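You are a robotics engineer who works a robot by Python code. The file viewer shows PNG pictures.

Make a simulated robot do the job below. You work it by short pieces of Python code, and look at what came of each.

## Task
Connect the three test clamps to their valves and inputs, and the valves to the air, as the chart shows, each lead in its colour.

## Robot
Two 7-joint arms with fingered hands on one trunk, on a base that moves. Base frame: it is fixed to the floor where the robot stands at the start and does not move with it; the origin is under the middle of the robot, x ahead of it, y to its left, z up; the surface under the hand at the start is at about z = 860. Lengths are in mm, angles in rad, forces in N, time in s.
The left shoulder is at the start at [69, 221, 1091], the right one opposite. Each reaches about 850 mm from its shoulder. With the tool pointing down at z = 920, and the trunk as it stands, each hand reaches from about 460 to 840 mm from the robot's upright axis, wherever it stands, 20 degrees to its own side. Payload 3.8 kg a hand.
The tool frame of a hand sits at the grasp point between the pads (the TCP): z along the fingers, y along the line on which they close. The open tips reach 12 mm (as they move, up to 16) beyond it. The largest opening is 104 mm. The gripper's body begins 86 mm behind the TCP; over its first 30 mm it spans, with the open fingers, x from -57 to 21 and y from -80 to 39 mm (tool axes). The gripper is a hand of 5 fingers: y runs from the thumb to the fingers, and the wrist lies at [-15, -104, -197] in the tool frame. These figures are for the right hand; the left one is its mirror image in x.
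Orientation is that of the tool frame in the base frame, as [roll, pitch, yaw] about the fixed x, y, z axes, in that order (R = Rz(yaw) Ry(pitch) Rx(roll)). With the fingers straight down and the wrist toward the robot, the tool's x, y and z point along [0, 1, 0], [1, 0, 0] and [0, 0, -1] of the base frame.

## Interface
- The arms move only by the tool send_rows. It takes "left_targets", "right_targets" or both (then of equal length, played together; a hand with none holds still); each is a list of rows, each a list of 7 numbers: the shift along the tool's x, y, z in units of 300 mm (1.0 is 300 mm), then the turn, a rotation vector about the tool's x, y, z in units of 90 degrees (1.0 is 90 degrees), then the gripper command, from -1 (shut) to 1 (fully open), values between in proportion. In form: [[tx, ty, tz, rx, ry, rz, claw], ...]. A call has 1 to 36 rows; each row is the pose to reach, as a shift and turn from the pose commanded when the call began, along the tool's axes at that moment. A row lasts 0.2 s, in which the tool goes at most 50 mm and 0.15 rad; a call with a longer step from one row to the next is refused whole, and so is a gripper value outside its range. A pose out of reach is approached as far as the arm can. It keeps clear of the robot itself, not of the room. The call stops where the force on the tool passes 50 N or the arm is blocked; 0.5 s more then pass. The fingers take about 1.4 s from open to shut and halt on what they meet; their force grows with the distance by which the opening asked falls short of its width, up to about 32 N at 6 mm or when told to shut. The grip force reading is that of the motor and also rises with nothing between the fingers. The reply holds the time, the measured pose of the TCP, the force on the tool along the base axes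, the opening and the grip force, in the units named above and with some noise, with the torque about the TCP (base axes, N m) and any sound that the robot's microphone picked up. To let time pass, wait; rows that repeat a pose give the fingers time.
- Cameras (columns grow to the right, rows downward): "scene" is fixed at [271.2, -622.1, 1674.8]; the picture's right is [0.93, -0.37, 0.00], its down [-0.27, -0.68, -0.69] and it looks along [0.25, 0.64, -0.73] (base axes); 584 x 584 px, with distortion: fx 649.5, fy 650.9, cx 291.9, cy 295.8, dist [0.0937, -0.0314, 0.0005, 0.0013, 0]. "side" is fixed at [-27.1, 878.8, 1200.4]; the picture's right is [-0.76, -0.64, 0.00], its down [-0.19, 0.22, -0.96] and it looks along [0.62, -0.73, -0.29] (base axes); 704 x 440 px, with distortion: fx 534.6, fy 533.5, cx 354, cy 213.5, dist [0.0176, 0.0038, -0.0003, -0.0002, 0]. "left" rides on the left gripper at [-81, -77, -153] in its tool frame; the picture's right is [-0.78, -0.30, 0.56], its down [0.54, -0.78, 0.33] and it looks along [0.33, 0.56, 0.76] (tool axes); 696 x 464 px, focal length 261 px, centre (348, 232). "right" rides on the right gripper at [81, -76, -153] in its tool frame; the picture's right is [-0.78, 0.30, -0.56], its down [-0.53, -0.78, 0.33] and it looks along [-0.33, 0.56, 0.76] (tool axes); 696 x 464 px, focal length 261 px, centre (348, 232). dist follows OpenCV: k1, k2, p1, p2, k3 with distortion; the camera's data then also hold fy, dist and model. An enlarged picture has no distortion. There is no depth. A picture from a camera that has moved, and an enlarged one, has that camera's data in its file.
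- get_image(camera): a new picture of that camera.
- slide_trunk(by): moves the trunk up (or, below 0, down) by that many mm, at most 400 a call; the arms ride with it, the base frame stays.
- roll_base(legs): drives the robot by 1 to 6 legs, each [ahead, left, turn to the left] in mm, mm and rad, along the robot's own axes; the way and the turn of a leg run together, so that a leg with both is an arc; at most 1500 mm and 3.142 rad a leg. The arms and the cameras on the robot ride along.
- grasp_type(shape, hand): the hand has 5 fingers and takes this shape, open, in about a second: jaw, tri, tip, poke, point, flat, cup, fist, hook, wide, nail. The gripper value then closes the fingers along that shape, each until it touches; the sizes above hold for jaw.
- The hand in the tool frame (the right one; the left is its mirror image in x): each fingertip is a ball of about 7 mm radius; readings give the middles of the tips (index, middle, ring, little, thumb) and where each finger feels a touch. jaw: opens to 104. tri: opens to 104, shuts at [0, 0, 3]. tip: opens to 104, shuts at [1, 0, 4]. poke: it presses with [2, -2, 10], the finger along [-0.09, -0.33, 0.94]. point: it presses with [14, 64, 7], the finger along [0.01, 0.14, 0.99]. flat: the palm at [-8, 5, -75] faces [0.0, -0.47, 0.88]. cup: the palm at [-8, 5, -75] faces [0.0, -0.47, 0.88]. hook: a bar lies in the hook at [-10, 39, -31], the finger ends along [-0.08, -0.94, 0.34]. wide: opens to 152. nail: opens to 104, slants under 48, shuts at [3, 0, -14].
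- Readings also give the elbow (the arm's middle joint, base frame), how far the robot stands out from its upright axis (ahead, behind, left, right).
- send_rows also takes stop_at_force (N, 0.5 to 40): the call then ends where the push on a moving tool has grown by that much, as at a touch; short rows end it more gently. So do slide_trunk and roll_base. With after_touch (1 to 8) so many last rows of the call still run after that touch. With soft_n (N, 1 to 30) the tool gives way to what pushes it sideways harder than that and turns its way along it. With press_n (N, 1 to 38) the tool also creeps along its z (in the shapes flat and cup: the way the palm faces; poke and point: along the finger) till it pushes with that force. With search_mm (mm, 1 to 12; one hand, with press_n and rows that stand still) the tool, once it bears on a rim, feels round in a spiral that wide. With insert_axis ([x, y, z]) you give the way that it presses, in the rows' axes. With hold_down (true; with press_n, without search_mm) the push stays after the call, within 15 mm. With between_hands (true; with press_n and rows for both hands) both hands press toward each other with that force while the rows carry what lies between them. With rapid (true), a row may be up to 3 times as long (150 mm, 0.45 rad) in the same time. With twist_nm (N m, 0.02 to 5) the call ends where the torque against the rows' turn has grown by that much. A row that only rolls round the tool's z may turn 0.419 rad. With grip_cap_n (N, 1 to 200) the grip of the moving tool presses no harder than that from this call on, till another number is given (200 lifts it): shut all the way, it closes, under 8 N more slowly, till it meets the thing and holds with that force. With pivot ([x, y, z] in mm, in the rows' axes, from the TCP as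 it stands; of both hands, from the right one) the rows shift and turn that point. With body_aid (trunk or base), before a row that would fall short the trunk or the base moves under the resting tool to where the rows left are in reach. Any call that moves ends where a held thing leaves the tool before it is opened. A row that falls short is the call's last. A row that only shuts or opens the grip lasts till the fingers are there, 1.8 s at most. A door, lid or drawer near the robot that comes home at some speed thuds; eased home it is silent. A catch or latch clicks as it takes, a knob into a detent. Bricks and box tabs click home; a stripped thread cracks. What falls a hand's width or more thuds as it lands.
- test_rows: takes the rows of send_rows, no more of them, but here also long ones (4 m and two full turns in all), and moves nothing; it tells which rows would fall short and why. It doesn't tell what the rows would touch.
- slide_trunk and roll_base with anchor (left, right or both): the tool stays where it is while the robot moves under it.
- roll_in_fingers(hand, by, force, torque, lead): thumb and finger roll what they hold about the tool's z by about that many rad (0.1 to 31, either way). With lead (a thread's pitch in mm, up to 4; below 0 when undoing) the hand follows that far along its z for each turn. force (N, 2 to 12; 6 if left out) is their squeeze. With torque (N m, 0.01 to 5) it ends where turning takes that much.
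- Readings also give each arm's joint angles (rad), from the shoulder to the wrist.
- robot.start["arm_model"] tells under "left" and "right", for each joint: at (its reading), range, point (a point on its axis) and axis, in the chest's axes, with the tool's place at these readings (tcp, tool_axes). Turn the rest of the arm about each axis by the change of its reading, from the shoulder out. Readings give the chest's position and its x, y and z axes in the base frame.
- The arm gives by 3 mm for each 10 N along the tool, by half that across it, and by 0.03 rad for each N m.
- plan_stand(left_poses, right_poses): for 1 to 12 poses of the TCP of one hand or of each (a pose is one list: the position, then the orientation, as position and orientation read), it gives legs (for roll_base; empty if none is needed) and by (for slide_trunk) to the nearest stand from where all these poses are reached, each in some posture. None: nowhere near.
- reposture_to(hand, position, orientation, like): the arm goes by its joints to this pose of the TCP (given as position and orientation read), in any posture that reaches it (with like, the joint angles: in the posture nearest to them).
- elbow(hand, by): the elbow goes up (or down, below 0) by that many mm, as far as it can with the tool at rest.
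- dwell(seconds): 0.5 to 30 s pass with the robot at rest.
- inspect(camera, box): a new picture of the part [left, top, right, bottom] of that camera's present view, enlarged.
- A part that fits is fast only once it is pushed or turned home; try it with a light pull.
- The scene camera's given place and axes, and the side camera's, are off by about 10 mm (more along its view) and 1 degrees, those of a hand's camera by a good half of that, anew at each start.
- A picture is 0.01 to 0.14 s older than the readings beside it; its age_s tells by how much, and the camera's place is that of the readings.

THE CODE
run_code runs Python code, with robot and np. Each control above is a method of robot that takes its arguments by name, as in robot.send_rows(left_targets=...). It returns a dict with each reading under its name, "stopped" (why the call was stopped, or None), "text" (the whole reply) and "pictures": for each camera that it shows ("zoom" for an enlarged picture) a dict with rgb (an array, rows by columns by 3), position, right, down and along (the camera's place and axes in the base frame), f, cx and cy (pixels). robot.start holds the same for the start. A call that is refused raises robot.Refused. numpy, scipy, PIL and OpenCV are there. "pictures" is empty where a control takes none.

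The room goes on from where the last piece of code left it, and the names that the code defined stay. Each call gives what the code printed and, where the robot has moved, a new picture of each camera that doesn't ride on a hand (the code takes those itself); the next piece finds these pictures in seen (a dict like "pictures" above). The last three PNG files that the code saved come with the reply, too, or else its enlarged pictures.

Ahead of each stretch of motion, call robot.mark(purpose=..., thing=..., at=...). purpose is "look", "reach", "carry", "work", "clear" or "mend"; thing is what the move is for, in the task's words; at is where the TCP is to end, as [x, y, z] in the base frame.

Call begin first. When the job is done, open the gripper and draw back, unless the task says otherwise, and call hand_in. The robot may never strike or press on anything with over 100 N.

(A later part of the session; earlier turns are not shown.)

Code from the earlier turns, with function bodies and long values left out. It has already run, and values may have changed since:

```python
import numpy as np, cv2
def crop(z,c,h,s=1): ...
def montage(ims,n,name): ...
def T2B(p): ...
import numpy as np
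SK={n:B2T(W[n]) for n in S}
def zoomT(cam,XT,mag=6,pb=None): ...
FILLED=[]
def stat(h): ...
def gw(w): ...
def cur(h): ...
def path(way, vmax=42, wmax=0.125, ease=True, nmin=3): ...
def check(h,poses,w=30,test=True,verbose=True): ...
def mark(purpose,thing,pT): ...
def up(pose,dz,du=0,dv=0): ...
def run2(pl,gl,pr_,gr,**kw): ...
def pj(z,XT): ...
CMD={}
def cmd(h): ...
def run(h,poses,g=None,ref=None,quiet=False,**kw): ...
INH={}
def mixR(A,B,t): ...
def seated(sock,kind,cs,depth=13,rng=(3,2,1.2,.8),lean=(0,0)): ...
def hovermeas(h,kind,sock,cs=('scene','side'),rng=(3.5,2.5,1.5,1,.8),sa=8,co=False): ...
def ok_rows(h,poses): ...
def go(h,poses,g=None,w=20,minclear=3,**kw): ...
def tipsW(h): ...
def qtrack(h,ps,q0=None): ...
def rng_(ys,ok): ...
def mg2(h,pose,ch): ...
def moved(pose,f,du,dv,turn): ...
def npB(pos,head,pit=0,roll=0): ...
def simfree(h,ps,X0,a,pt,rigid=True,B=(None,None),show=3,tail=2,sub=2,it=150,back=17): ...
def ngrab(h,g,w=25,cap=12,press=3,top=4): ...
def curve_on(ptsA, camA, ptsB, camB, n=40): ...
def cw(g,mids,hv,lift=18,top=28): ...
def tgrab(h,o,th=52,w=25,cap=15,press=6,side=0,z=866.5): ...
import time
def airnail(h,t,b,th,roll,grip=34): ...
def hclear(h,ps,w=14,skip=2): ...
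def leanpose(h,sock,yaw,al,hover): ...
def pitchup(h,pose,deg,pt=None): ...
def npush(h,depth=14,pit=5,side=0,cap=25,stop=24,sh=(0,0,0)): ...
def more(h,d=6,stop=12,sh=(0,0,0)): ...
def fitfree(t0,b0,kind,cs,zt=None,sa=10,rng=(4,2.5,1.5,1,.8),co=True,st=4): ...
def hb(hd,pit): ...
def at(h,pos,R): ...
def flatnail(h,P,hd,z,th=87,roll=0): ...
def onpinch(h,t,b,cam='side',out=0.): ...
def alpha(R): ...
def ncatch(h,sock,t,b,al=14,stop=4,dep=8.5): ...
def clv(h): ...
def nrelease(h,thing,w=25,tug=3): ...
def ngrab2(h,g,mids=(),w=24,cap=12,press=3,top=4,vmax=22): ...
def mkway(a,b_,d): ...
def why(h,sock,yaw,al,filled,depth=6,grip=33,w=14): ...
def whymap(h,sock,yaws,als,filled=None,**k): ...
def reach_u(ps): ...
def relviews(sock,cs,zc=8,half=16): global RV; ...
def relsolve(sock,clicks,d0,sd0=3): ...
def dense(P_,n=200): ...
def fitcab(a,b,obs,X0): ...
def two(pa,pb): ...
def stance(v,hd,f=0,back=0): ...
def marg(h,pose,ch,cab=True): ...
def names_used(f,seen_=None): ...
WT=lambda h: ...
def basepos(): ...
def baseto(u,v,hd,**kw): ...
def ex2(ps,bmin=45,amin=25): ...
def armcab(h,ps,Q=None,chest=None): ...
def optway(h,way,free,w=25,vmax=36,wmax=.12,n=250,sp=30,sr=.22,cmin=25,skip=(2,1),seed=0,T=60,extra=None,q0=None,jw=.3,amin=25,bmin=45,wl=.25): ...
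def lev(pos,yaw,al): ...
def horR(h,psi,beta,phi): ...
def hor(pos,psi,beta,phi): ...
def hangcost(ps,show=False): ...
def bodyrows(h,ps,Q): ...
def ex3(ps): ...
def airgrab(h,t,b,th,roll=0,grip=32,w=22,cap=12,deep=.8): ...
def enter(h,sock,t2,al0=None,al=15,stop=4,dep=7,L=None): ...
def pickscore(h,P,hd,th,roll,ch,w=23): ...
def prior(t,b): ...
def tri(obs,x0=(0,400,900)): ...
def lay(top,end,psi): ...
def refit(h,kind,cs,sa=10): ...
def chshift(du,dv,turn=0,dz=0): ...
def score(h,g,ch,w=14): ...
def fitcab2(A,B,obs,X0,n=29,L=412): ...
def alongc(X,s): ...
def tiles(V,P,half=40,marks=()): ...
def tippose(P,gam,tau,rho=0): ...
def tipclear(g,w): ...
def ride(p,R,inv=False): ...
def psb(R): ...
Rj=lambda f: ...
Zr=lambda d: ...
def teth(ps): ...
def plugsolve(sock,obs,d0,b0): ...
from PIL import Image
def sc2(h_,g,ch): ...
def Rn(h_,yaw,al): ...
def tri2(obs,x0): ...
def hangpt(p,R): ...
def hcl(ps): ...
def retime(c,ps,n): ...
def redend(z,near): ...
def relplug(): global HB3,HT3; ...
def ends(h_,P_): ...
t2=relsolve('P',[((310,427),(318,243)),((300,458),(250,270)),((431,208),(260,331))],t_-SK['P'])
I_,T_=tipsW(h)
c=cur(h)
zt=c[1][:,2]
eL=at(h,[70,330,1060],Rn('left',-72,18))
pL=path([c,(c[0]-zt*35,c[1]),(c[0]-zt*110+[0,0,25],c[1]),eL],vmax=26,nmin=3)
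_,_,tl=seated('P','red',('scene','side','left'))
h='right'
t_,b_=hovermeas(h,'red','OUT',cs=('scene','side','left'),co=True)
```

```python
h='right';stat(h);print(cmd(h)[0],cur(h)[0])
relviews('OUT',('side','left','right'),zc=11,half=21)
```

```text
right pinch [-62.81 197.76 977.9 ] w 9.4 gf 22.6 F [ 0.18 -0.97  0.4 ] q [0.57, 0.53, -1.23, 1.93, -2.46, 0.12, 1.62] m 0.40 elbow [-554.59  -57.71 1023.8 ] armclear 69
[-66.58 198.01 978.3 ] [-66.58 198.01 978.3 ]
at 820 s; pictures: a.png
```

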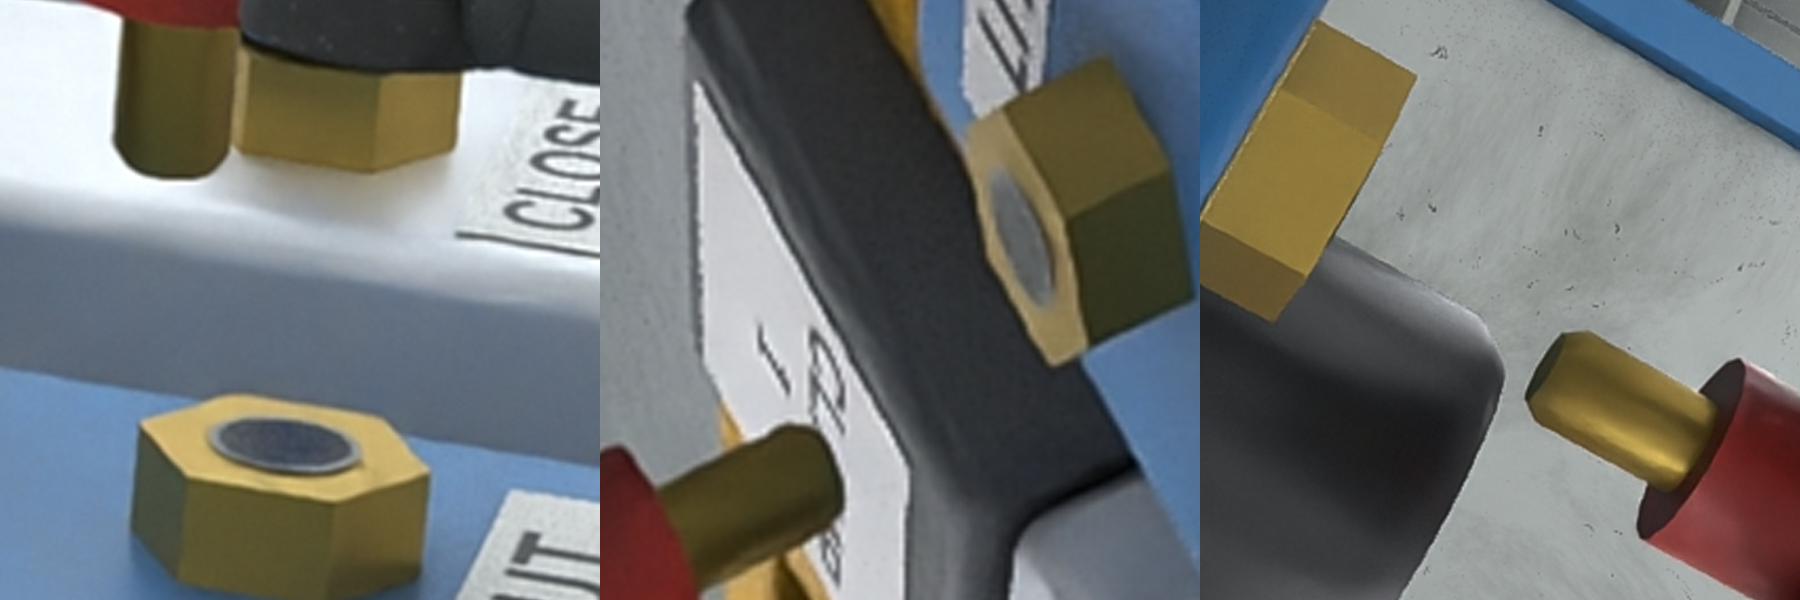

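```python
h='right';t2=relsolve('OUT',[((284,445),(170,171)),((422,238),(225,463)),((146,198),(346,367))],t_-SK['OUT'])
c=cur(h);INH[h]=((t2-c[0])@c[1],INH[h][1]);R2=Rn('right',-4,7);g_=(SK['OUT']+[0,0,6]-R2@INH[h][0],R2)
ps=path([c,g_],vmax=6,wmax=.03,nmin=4);print(hclear(h,ps+[up(g_,-19),up(g_,-27)],12).round(),qtrack(h,ps+[up(g_,-10),up(g_,-20)])[-1].round(2))
mark('carry','red lead into air OUT',g_[0])
r=run(h,ps,g=-1,ref=c,stop_at_force=5)
time.sleep(1.);relviews('OUT',('side','left','right'),zc=7,half=16)
```

```text
offset [ 9.39  0.31 19.26] sd [0.27 0.38 0.23] res [ 0.2 -0.9  0.   0.1 -0.6 -0.9 -0.1 -0.4 -0.2]
[26. 28. 31. 31. 32. 15.  8.] [ 0.54  0.53 -1.26  1.88 -2.4   0.06  1.53]
t 821.0 stopped: None
  > right_touch: [[3.1, 7.3, -14.3], -, -, -, [2.9, -8.6, -16.1]]
right pinch [-71.32 196.61 961.85] w 9.4 gf 22.3 F [-0.07  0.12  0.8 ] q [0.53, 0.54, -1.22, 1.93, -2.47, 0.11, 1.6] m 0.39 elbow [-561.89  -57.26 1019.3 ] armclear 63
   err [ 0.29 -0.62 -2.47] [-0.25 -0.18 -0.37]
at 821 s; pictures: scene, side, a.png
```

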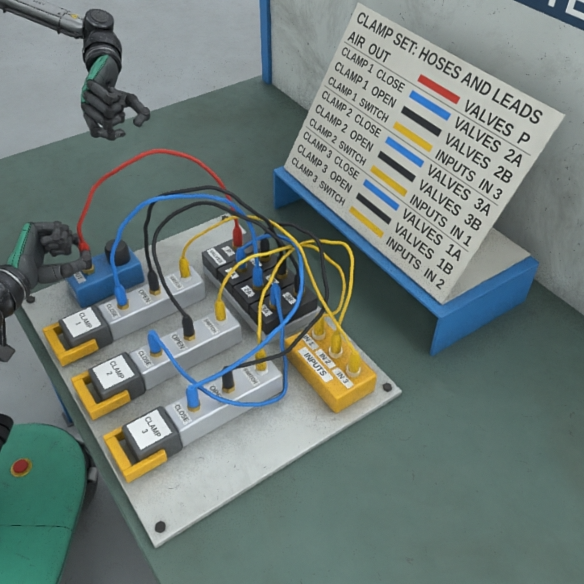

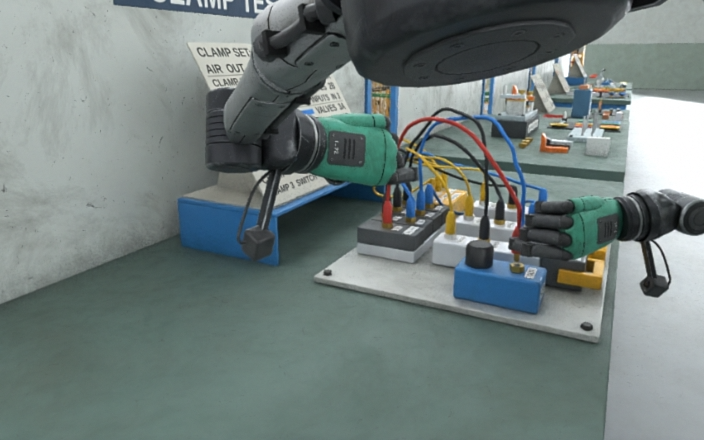

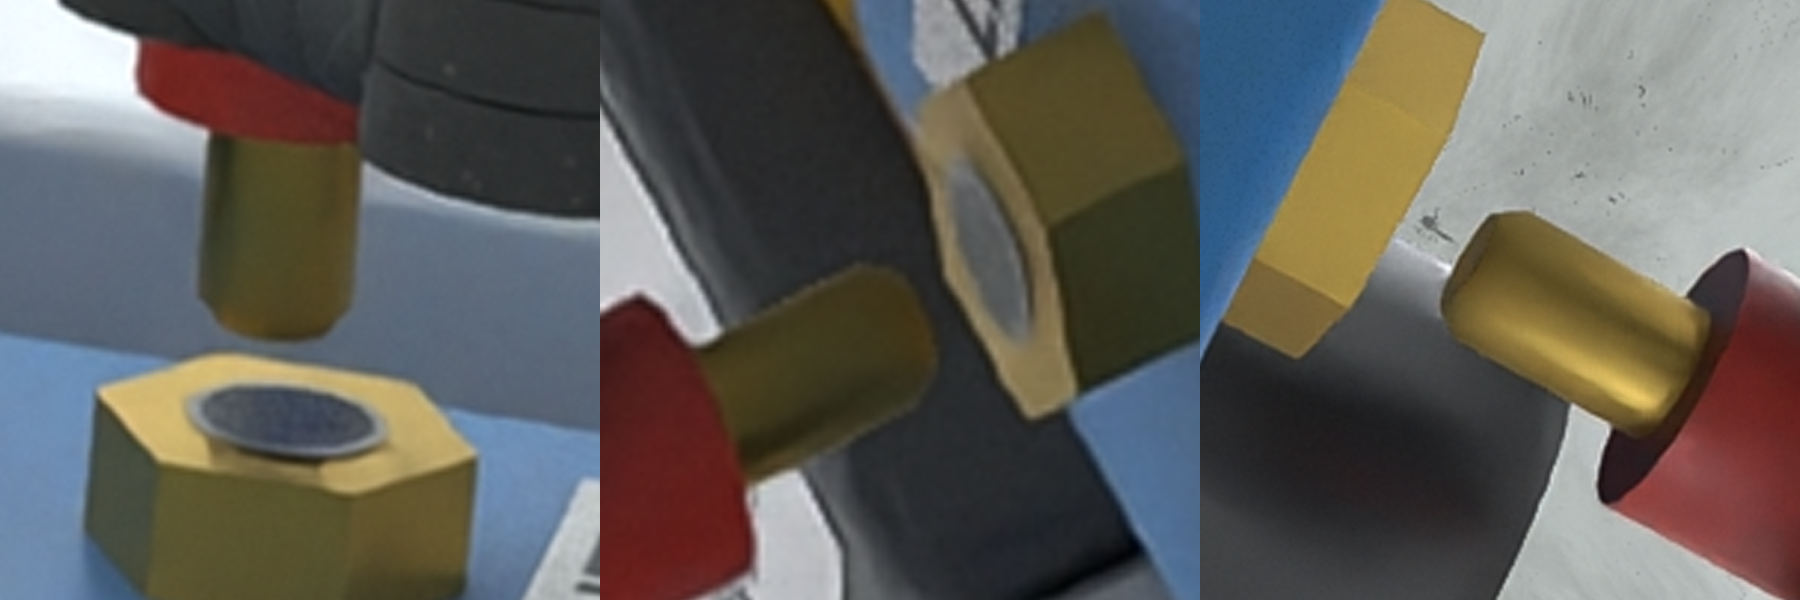

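```python
h='right';t2=relsolve('OUT',[((286,420),(274,324)),((386,248),(305,312)),((192,197),(270,262))],np.array([.5,0,5]))
r=enter(h,'OUT',t2,al=8,stop=4.5)
relviews('OUT',('side','left','right'),zc=9,half=18)
```

```text
offset [ 1.13 -0.55  5.23] sd [0.21 0.27 0.17] res [ 0.3 -0.5 -0.2  0.5 -0.6 -0.9  0.2 -0.2  0.1]
L 31.4 lean now [-0.2 -1.4] at entry [-0.2 -1.4]
clear [30. 30. 29. 27. 25. 23. 22. 22. 21. 20.]
t 823.3 stopped: None
  > right_touch: [[2.7, 6.6, -13.8], -, -, -, [2.1, -8.0, -15.6]]
right pinch [-72.28 197.36 952.59] w 9.4 gf 22.3 F [0.4  1.65 3.  ] q [0.53, 0.54, -1.23, 1.91, -2.46, 0.1, 1.59] m 0.41 elbow [-560.93  -54.61 1021.7 ] armclear 58
   err [0.28 0.96 3.34] [ 0.36 -0.36  0.04]
pinch over socket [ 0.32  0.8  27.98]
at 823 s; pictures: scene, side, a.png
```

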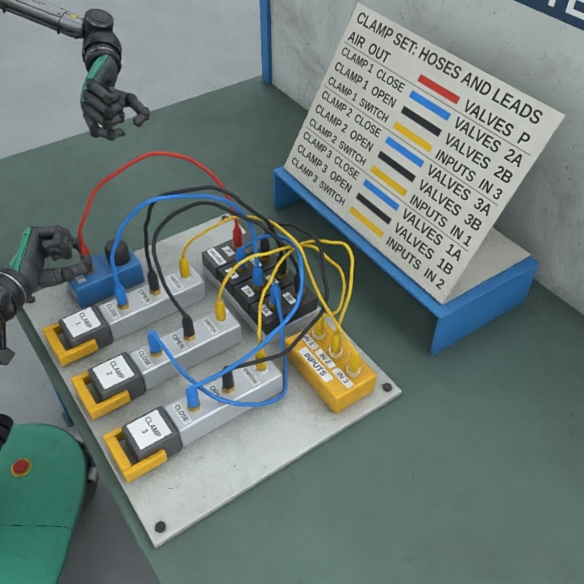

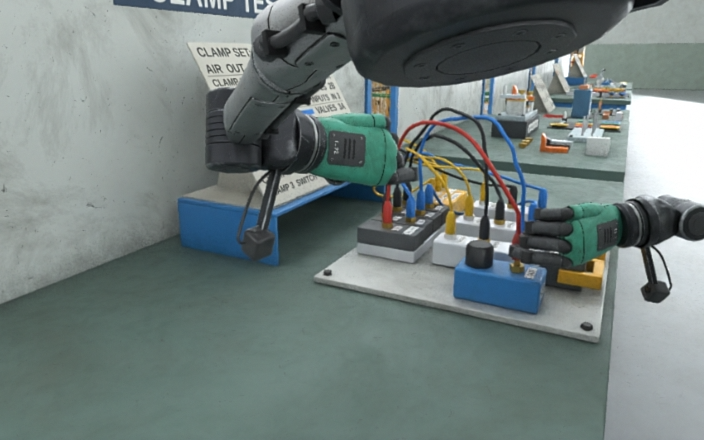

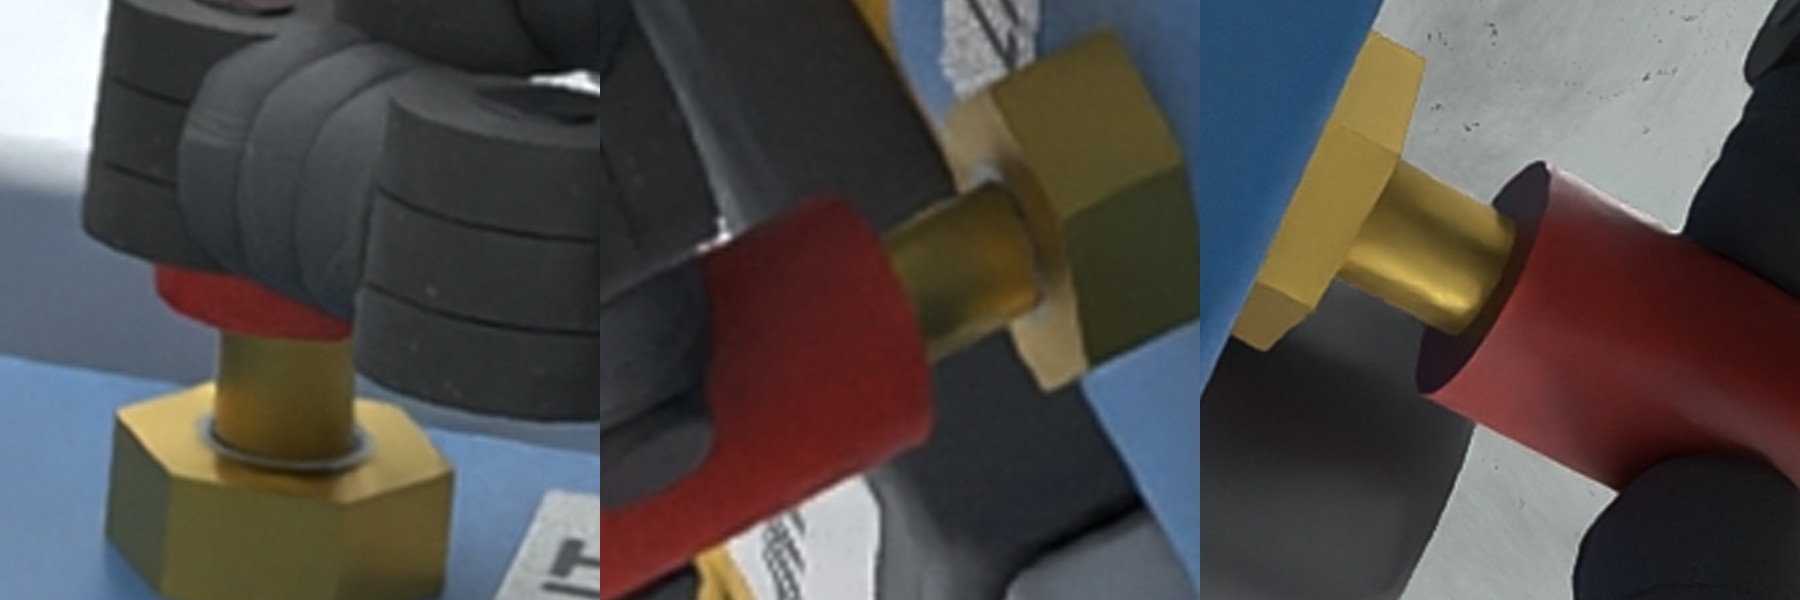

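```python
h='right';c=cur(h);print(hclear(h,[up(pitchup(h,c,4),-19.5)],12))
mark('work','red lead into air OUT',c[0]-[0,0,11])
r=npush(h,16,4,side=2.5,stop=22,sh=(-.8,0,0))
I_,T_=tipsW(h);print((I_+T_)/2-SK['OUT'])
relviews('OUT',('side','left','right'),zc=9,half=18)
```

```text
[4.23]
clear [7.97]
t 825.5 stopped: None
  > right_touch: [[3.0, 8.4, -13.8], -, -, -, [1.0, -8.3, -16.2]]
  > heard: snap
right pinch [-74.43 196.74 939.12] w 9.6 gf 25.0 F [ 0.9   4.52 11.5 ] q [0.53, 0.53, -1.23, 1.9, -2.41, 0.16, 1.6] m 0.45 elbow [-561.49  -55.2  1019.5 ] armclear 57
   err [-0.93  1.86  3.82] [ 0.15  0.17 -0.07]
[3.2, 10.6, -14.2] [1.1, -13.5, -15.9]
[-1.66  0.04 16.33]
at 826 s; pictures: scene, side, a.png
```

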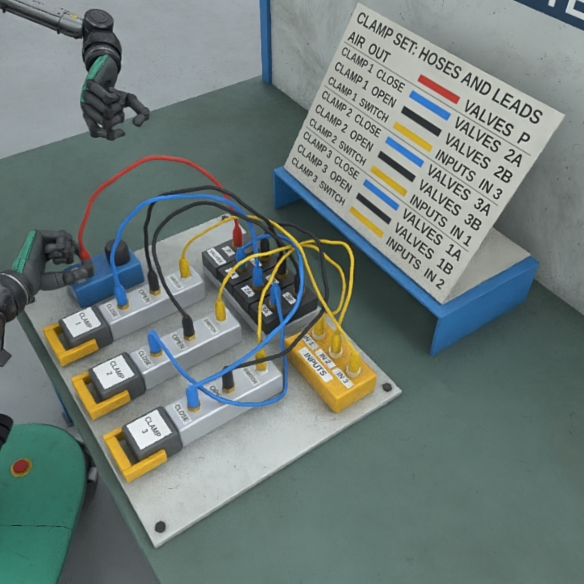

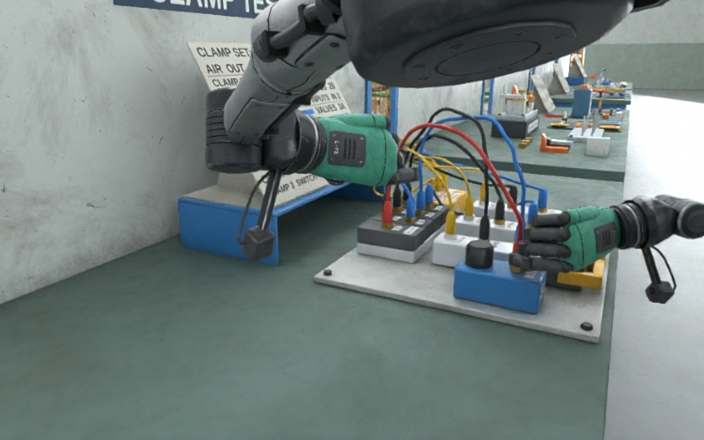

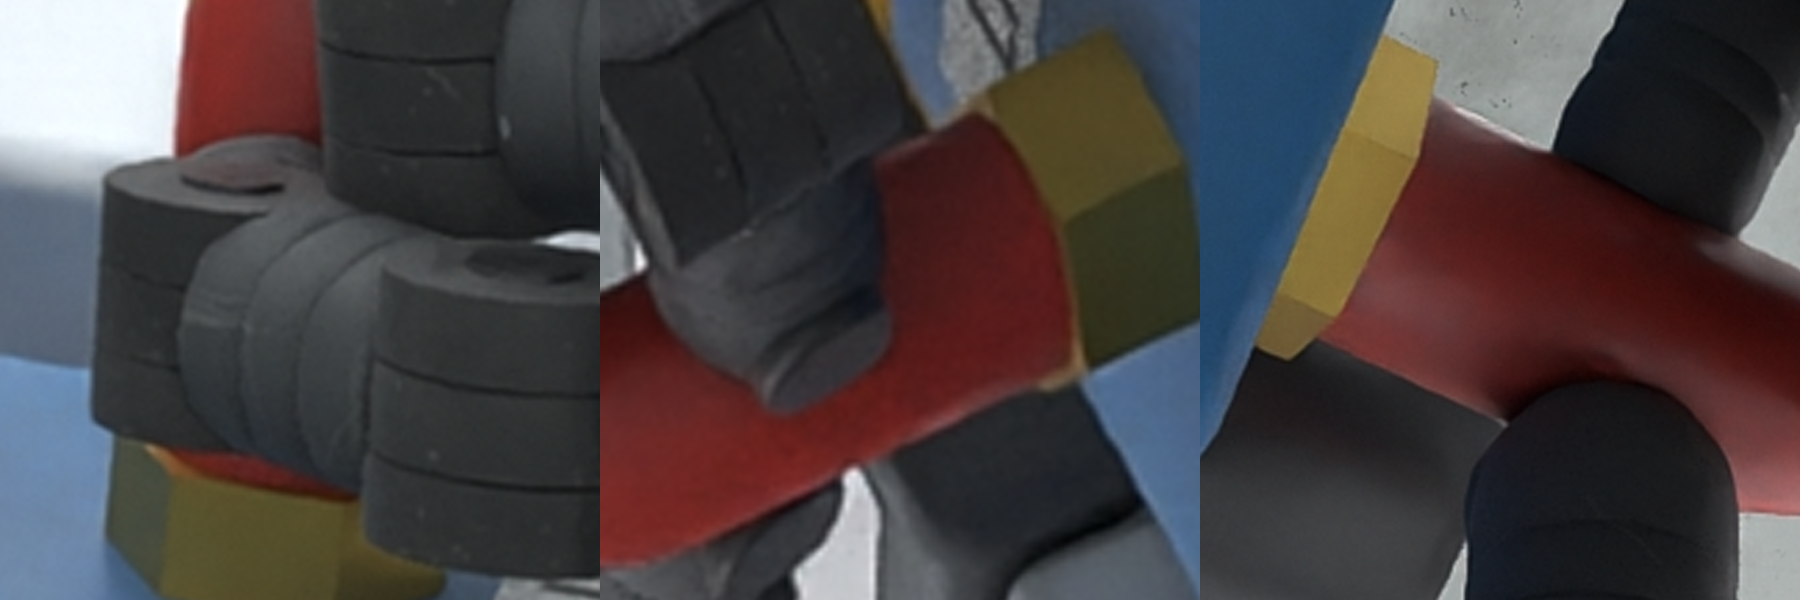

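```python
h='right';r=nrelease(h,'red lead in air OUT',w=26,tug=2.5);FILLED.append('OUT')
c=cur(h);zt=c[1][:,2];eR=hor([-235,70,1100],10,30,0)
way=[c,(c[0]-zt*28+[0,0,2],c[1]),(c[0]-zt*70+[0,-15,40],mixR(c[1],eR[1],.25)),eR]
pR=optway(h,way,[2,3],w=28,vmax=24,wmax=.08,T=20,cmin=25,skip=(4,0),bmin=90)
print(hclear(h,pR,28).round());print(qtrack(h,pR).round(2)[::2]);o=check(h,pR,28)
```

```text
t 827.6 stopped: None
  > left_mean force: [-0.03, -0.15, -0.04]
  > right_mean force: [-0.07, -0.2, -0.26]
right pinch [-74.48 195.3  940.09] w 25.9 gf 0.0 F [0.63 0.05 0.6 ] q [0.53, 0.53, -1.22, 1.91, -2.42, 0.18, 1.6] m 0.45 elbow [-561.06  -53.45 1020.1 ] armclear 58
   err [ 0.89 -3.29 -5.32] [-0.43  0.5  -0.02]
opt: 118 tries J 4.2 rows 14 jm 0.31 clear 53 jump 0.28 armcab 174 body 92 qend [0.68, 1.16, -0.86, 2.17, -0.93, 0.78, 0.72] [[1.1, -0.3, 1.0, 0.6, -0.0, 0.0], [0.6, -0.8, -1.4, 0.0, -0.4, 0.3]] (True, 'every row is in reach')
[  1.  17.  23.  35.  53.  56.  60.  72.  86. 102. 119. 134. 136. 136.]
[[ 0.51  0.55 -1.21  1.93 -2.42  0.18  1.6 ]
 [ 0.47  0.62 -1.16  2.06 -2.35  0.24  1.58]
 [ 0.56  0.67 -1.12  2.15 -2.17  0.31  1.59]
 [ 0.72  0.81 -1.13  2.19 -1.7   0.36  1.34]
 [ 0.72  0.93 -1.02  2.21 -1.35  0.52  1.06]
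 [ 0.7   1.06 -0.93  2.2  -1.11  0.65  0.87]
 [ 0.7   1.16 -0.88  2.18 -0.94  0.76  0.73]]
14 rows; min: hand 19@0, plugs 1@0, arm 63@0, other 168@0, body 92@1, joint% 31@8 air  jump 0.28 qend [0.68, 1.16, -0.86, 2.17, -0.93, 0.78, 0.72]
   test: every row is in reach
at 828 s; pictures: scene, side
```

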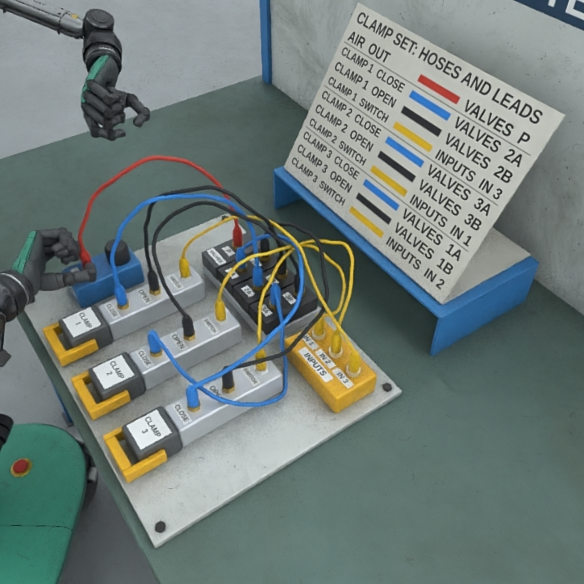

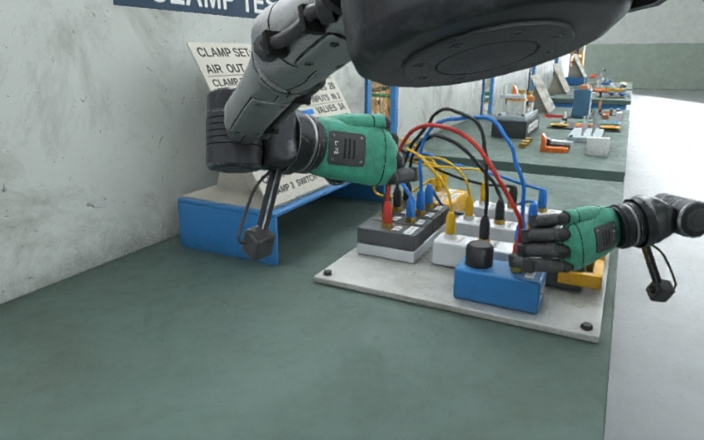

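```python
h='left';c=cur(h);eL=(c[0]+[-10,60,130],c[1]);pL=retime(c,path([c,eL],vmax=12,nmin=6),len(pR));print(ok_rows(h,pL),hclear(h,pL,100).min(),hclear('right',pR[7:],100).round())
gR_=[gw(28)]*7+list(np.linspace(gw(28),1,len(pR)-6)[1:]);gL_=list(np.linspace(gw(26),1,len(pL)))
mark('clear','red lead in air OUT',pR[-1][0])
r=run2(pL,gL_,pR,gR_);CMD['left']=CMD['right']=None
za=robot.inspect(camera='scene',box=[40,140,300,400])['pictures']['zoom'];zb=robot.inspect(camera='scene',box=[140,190,400,450])['pictures']['zoom']
Image.fromarray(np.hstack([cv2.resize(z['rgb'],(876,876),interpolation=cv2.INTER_CUBIC) for z in(za,zb)])).save('a.png')
zc=robot.inspect(camera='side',box=[340,100,620,320])['pictures']['zoom'];Image.fromarray(cv2.resize(zc['rgb'],None,fx=1.6,fy=1.6,interpolation=cv2.INTER_CUBIC)).save('b.png')
zd=robot.inspect(camera='scene',box=[280,0,580,300])['pictures']['zoom'];Image.fromarray(zd['rgb']).save('c.png')
```

```text
(True, 'every row is in reach') 146.26110423510863 [ 72.  86. 102. 120. 134. 136. 136.]
t 831.1 stopped: None
left pinch [  65.85  372.29 1186.23] w 98.2 gf 0.1 F [-0.56  0.24  1.2 ] q [1.51, 1.79, -1.44, 1.72, -0.23, 1.37, 0.26] m 0.64 elbow [-187.71  731.69 1257.4 ] armclear 322
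   err [ 1.55 -0.6   0.9 ] [ 0.04  0.05 -0.45]
right pinch [-199.3    49.21 1052.5 ] w 90.4 gf 0.1 F [ 0.12  0.07 -0.4 ] q [0.81, 1.21, -1.01, 2.17, -0.84, 0.73, 0.65] m 0.34 elbow [-674.09 -151.22 1166.9 ] armclear 215
   err [-0.35 -1.4  -1.18] [ 0.3  -0.51  0.  ]
at 834 s; pictures: scene, side, a.png, b.png, c.png
```

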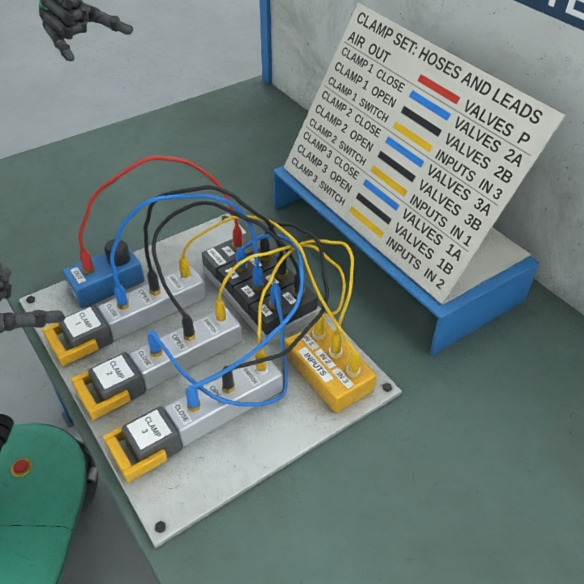

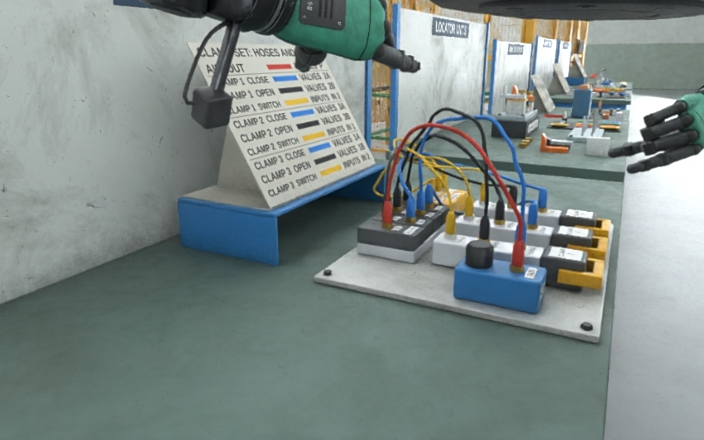

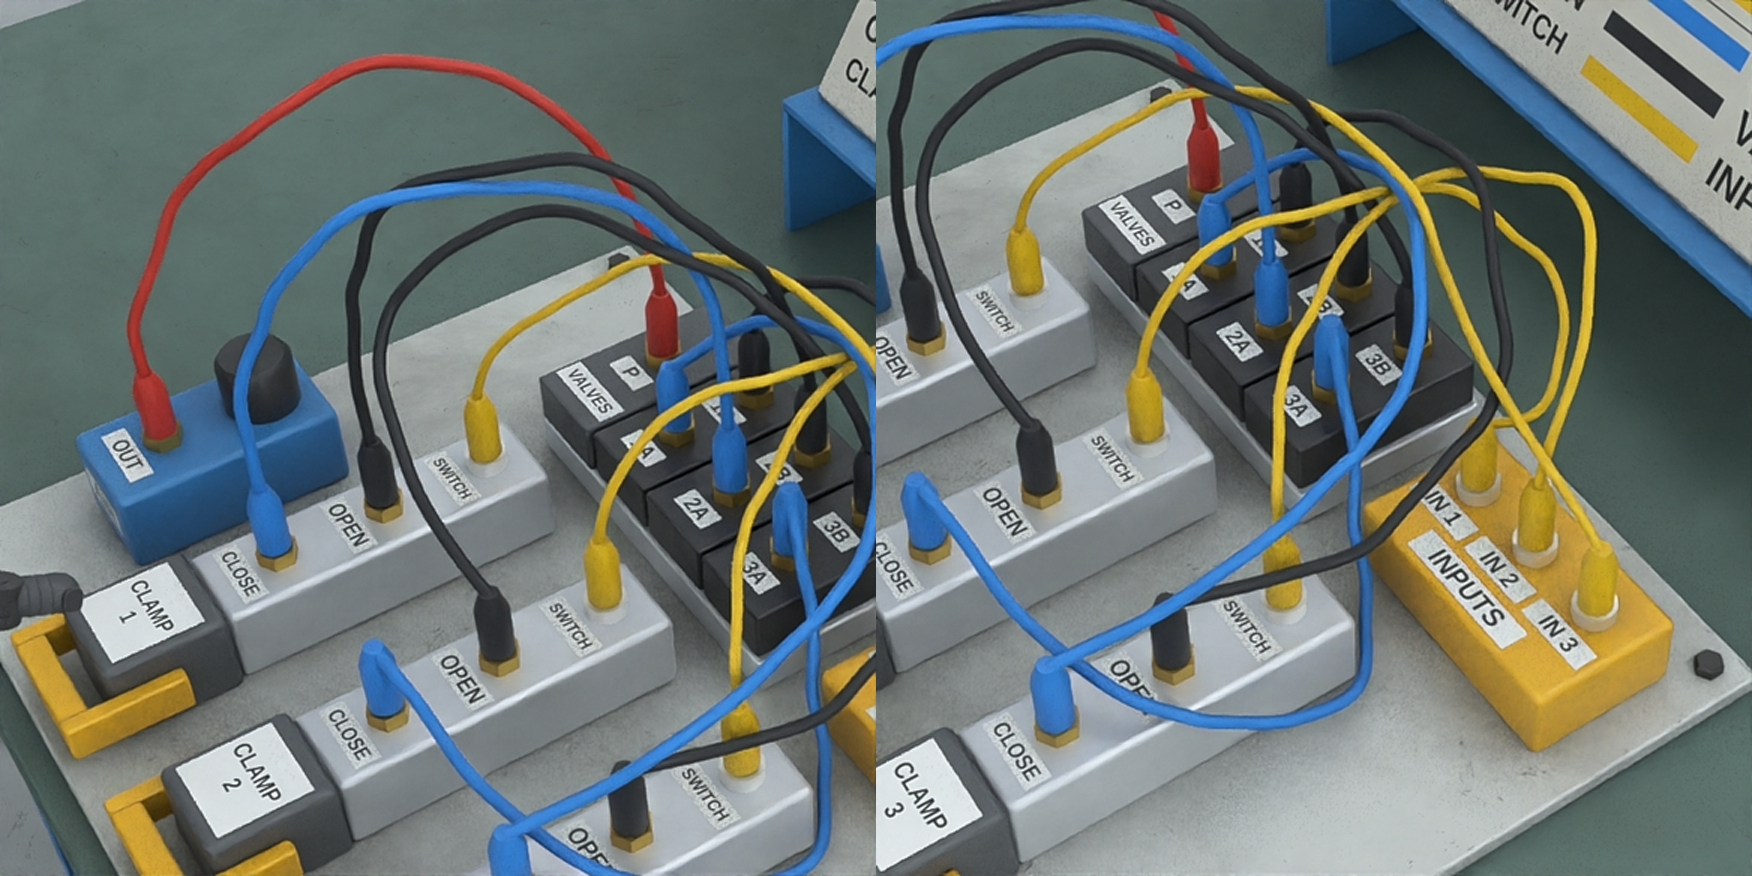

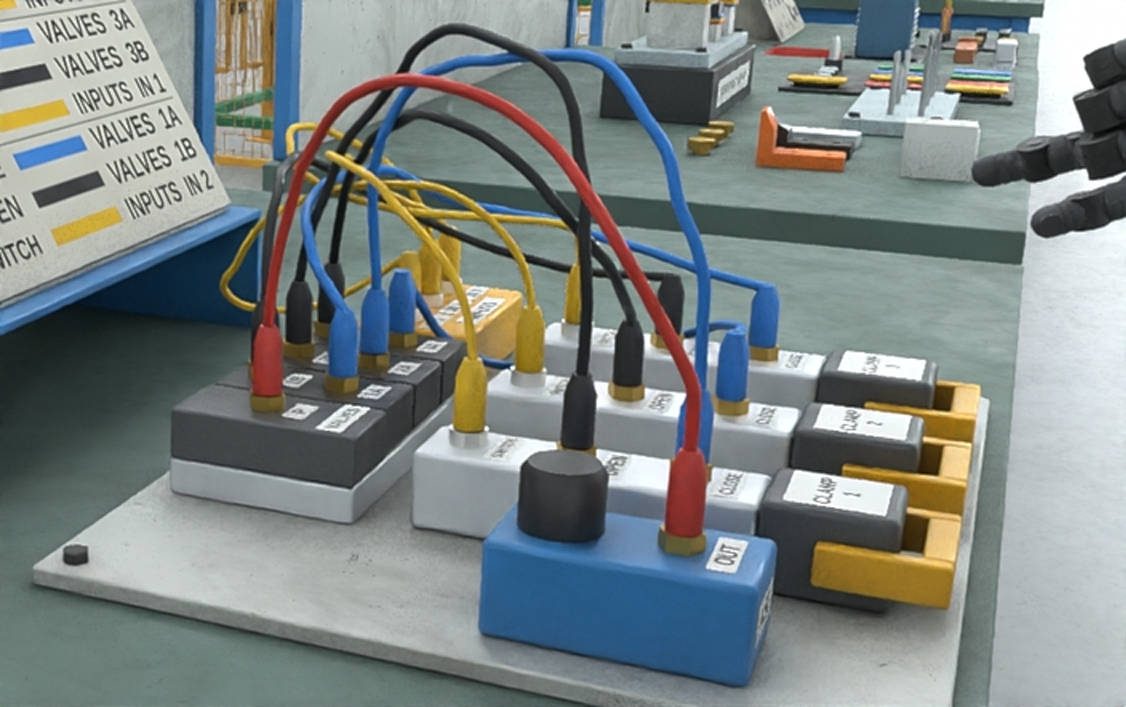

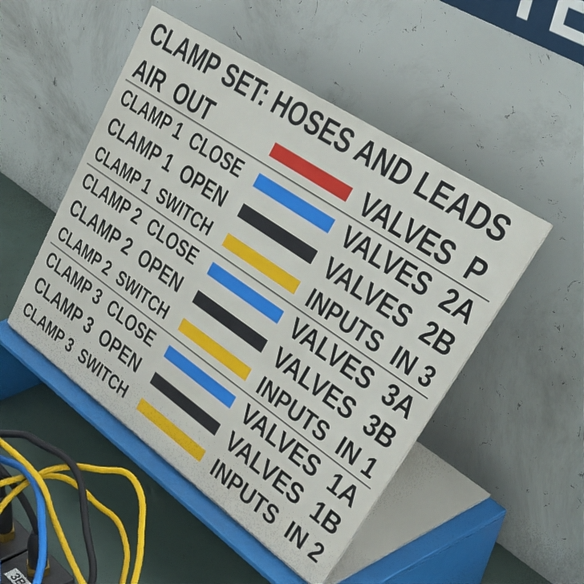

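```python
for cam,fn in(('scene','a.png'),('side','b.png')):
    ims=[]
    for k in SK:
        z=zoomT(cam,SK[k]+[0,0,10],6);sc_=z['f']/((T2B(SK[k])-z['position'])@z['along']);cc=pj(z,SK[k]+[0,0,12])[0];im=cv2.resize(crop(z,cc,30*sc_,150/(30*sc_)),(300,300)).copy()
        for s_ in(0,37):u=(pj(z,SK[k]+[0,0,s_])[0]-cc)*150/(30*sc_)+150;cv2.circle(im,(int(u[0]),int(u[1])),3,(0,255,0),-1)
        cv2.putText(im,k,(5,22),cv2.FONT_HERSHEY_SIMPLEX,.8,(255,0,255),2);ims.append(im)
    montage(ims,5,fn)
```

```text
at 847 s; pictures: a.png, b.png
```

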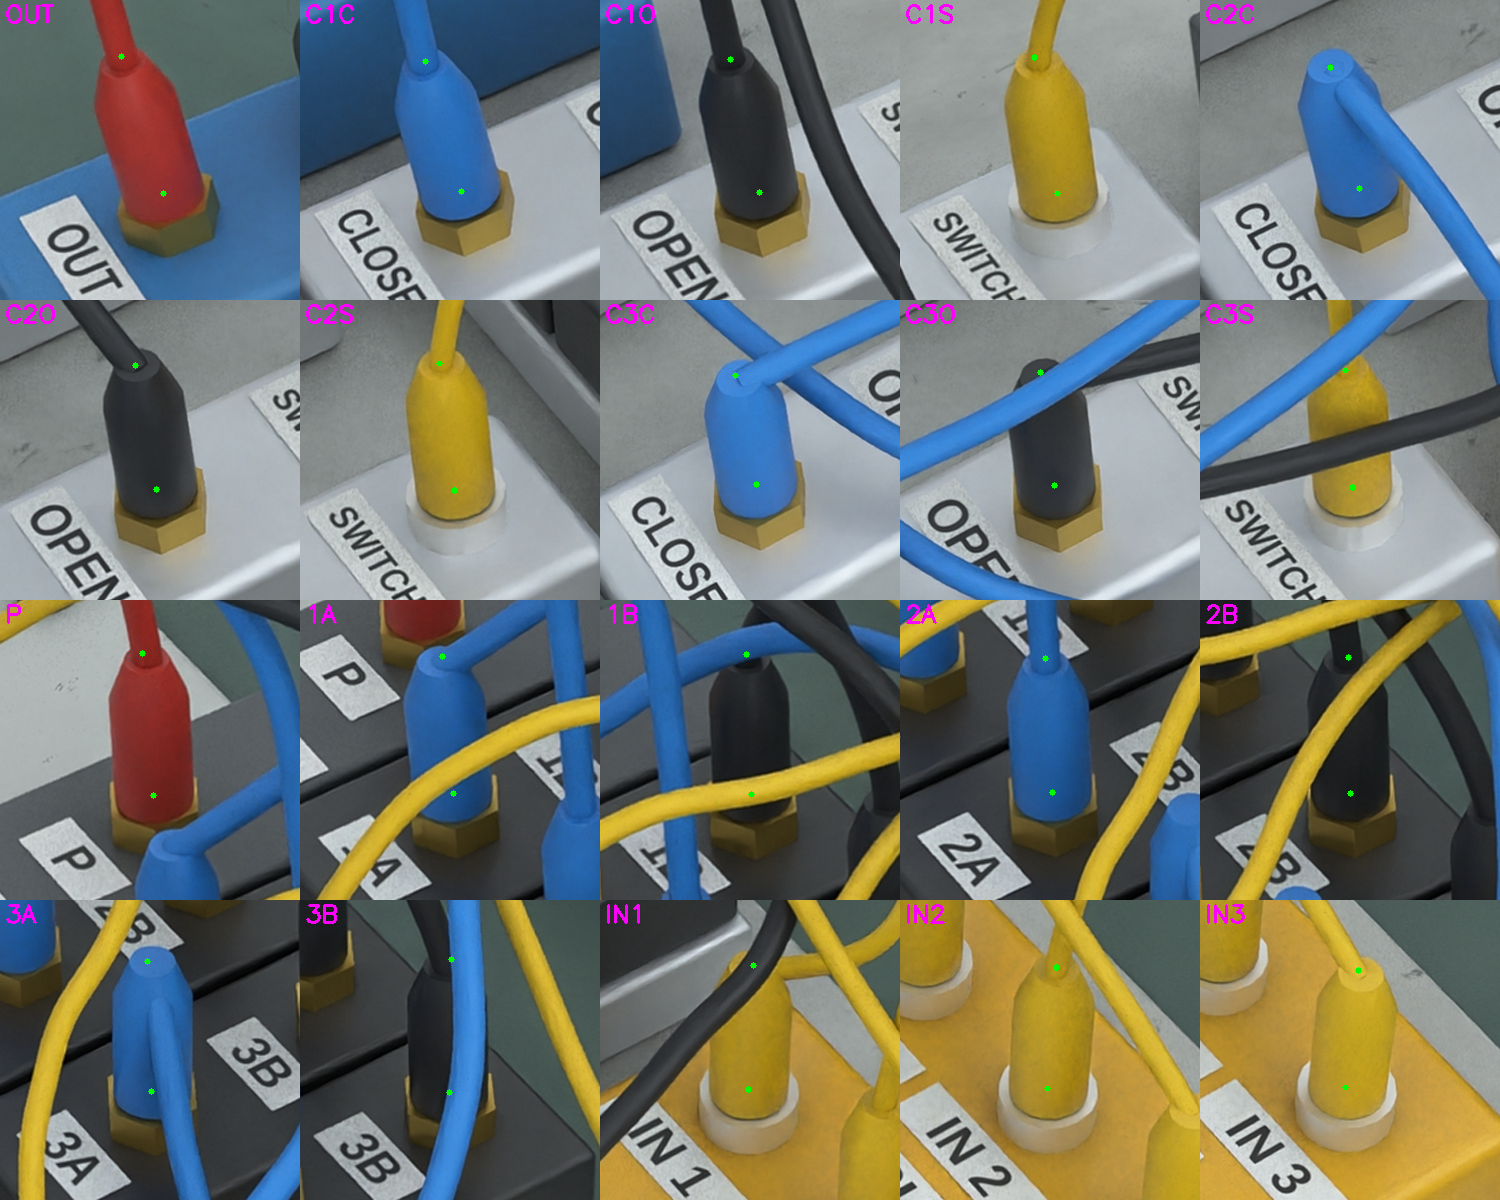

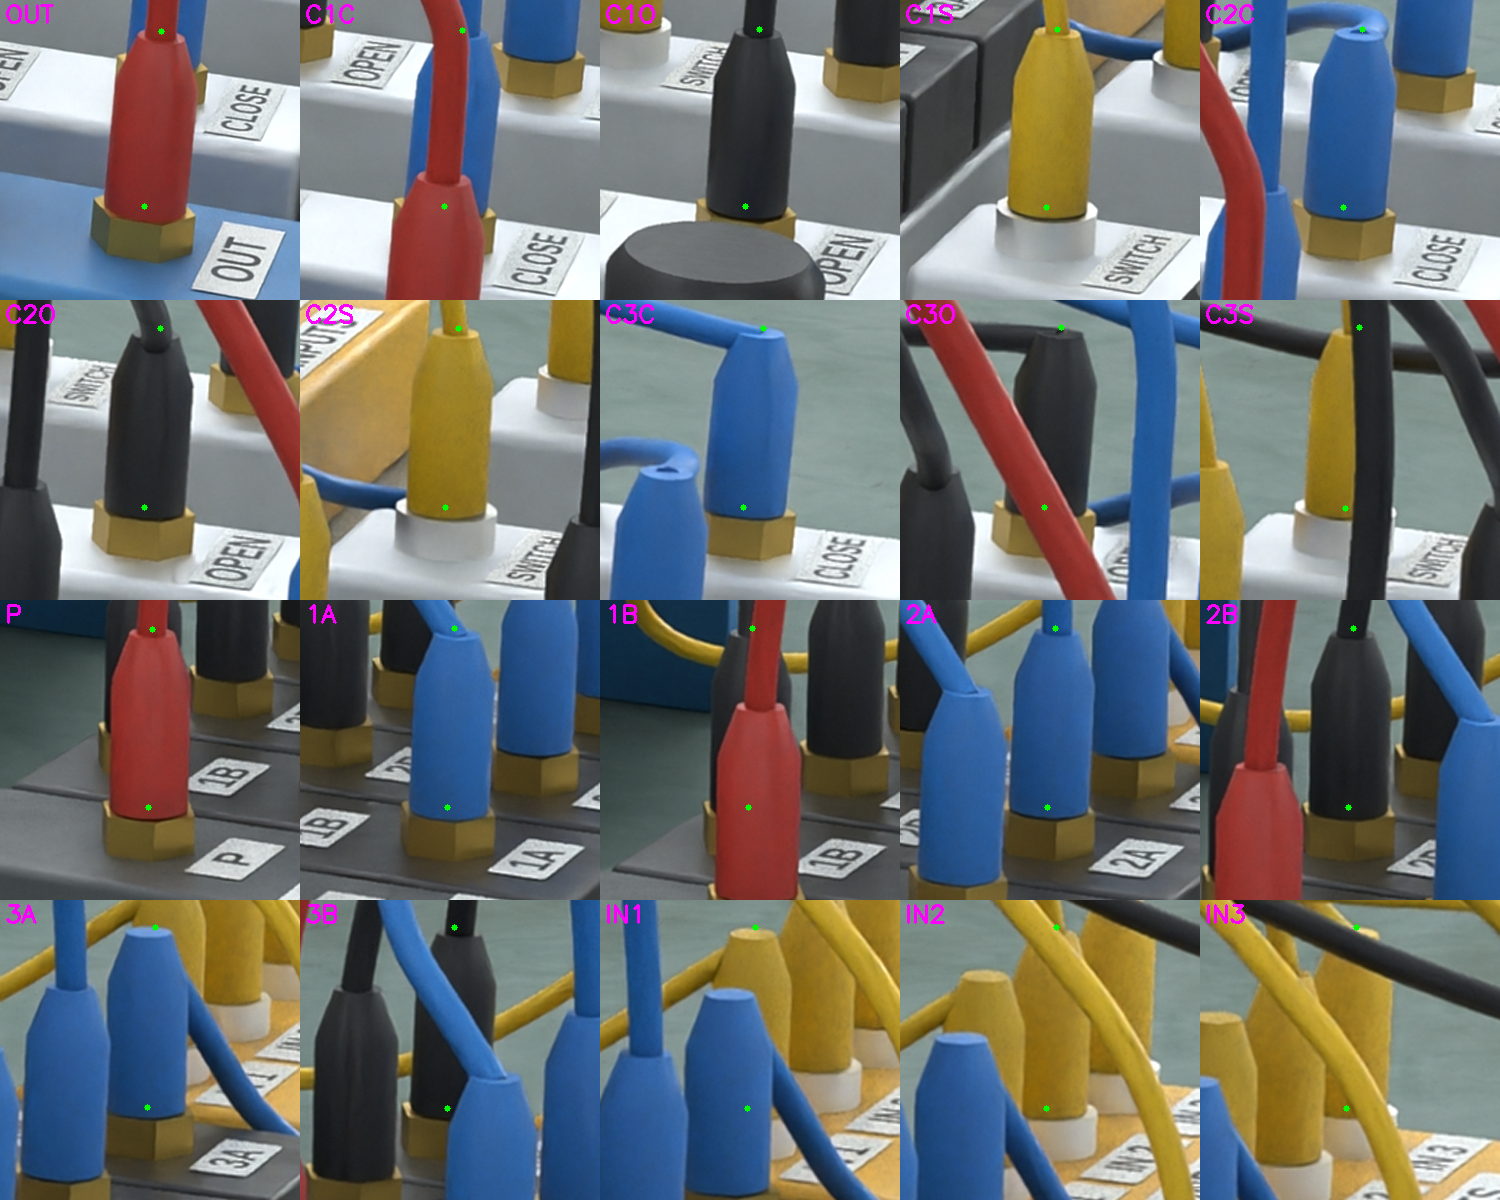

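Request:
hand_in()

```text
Handed in.
```

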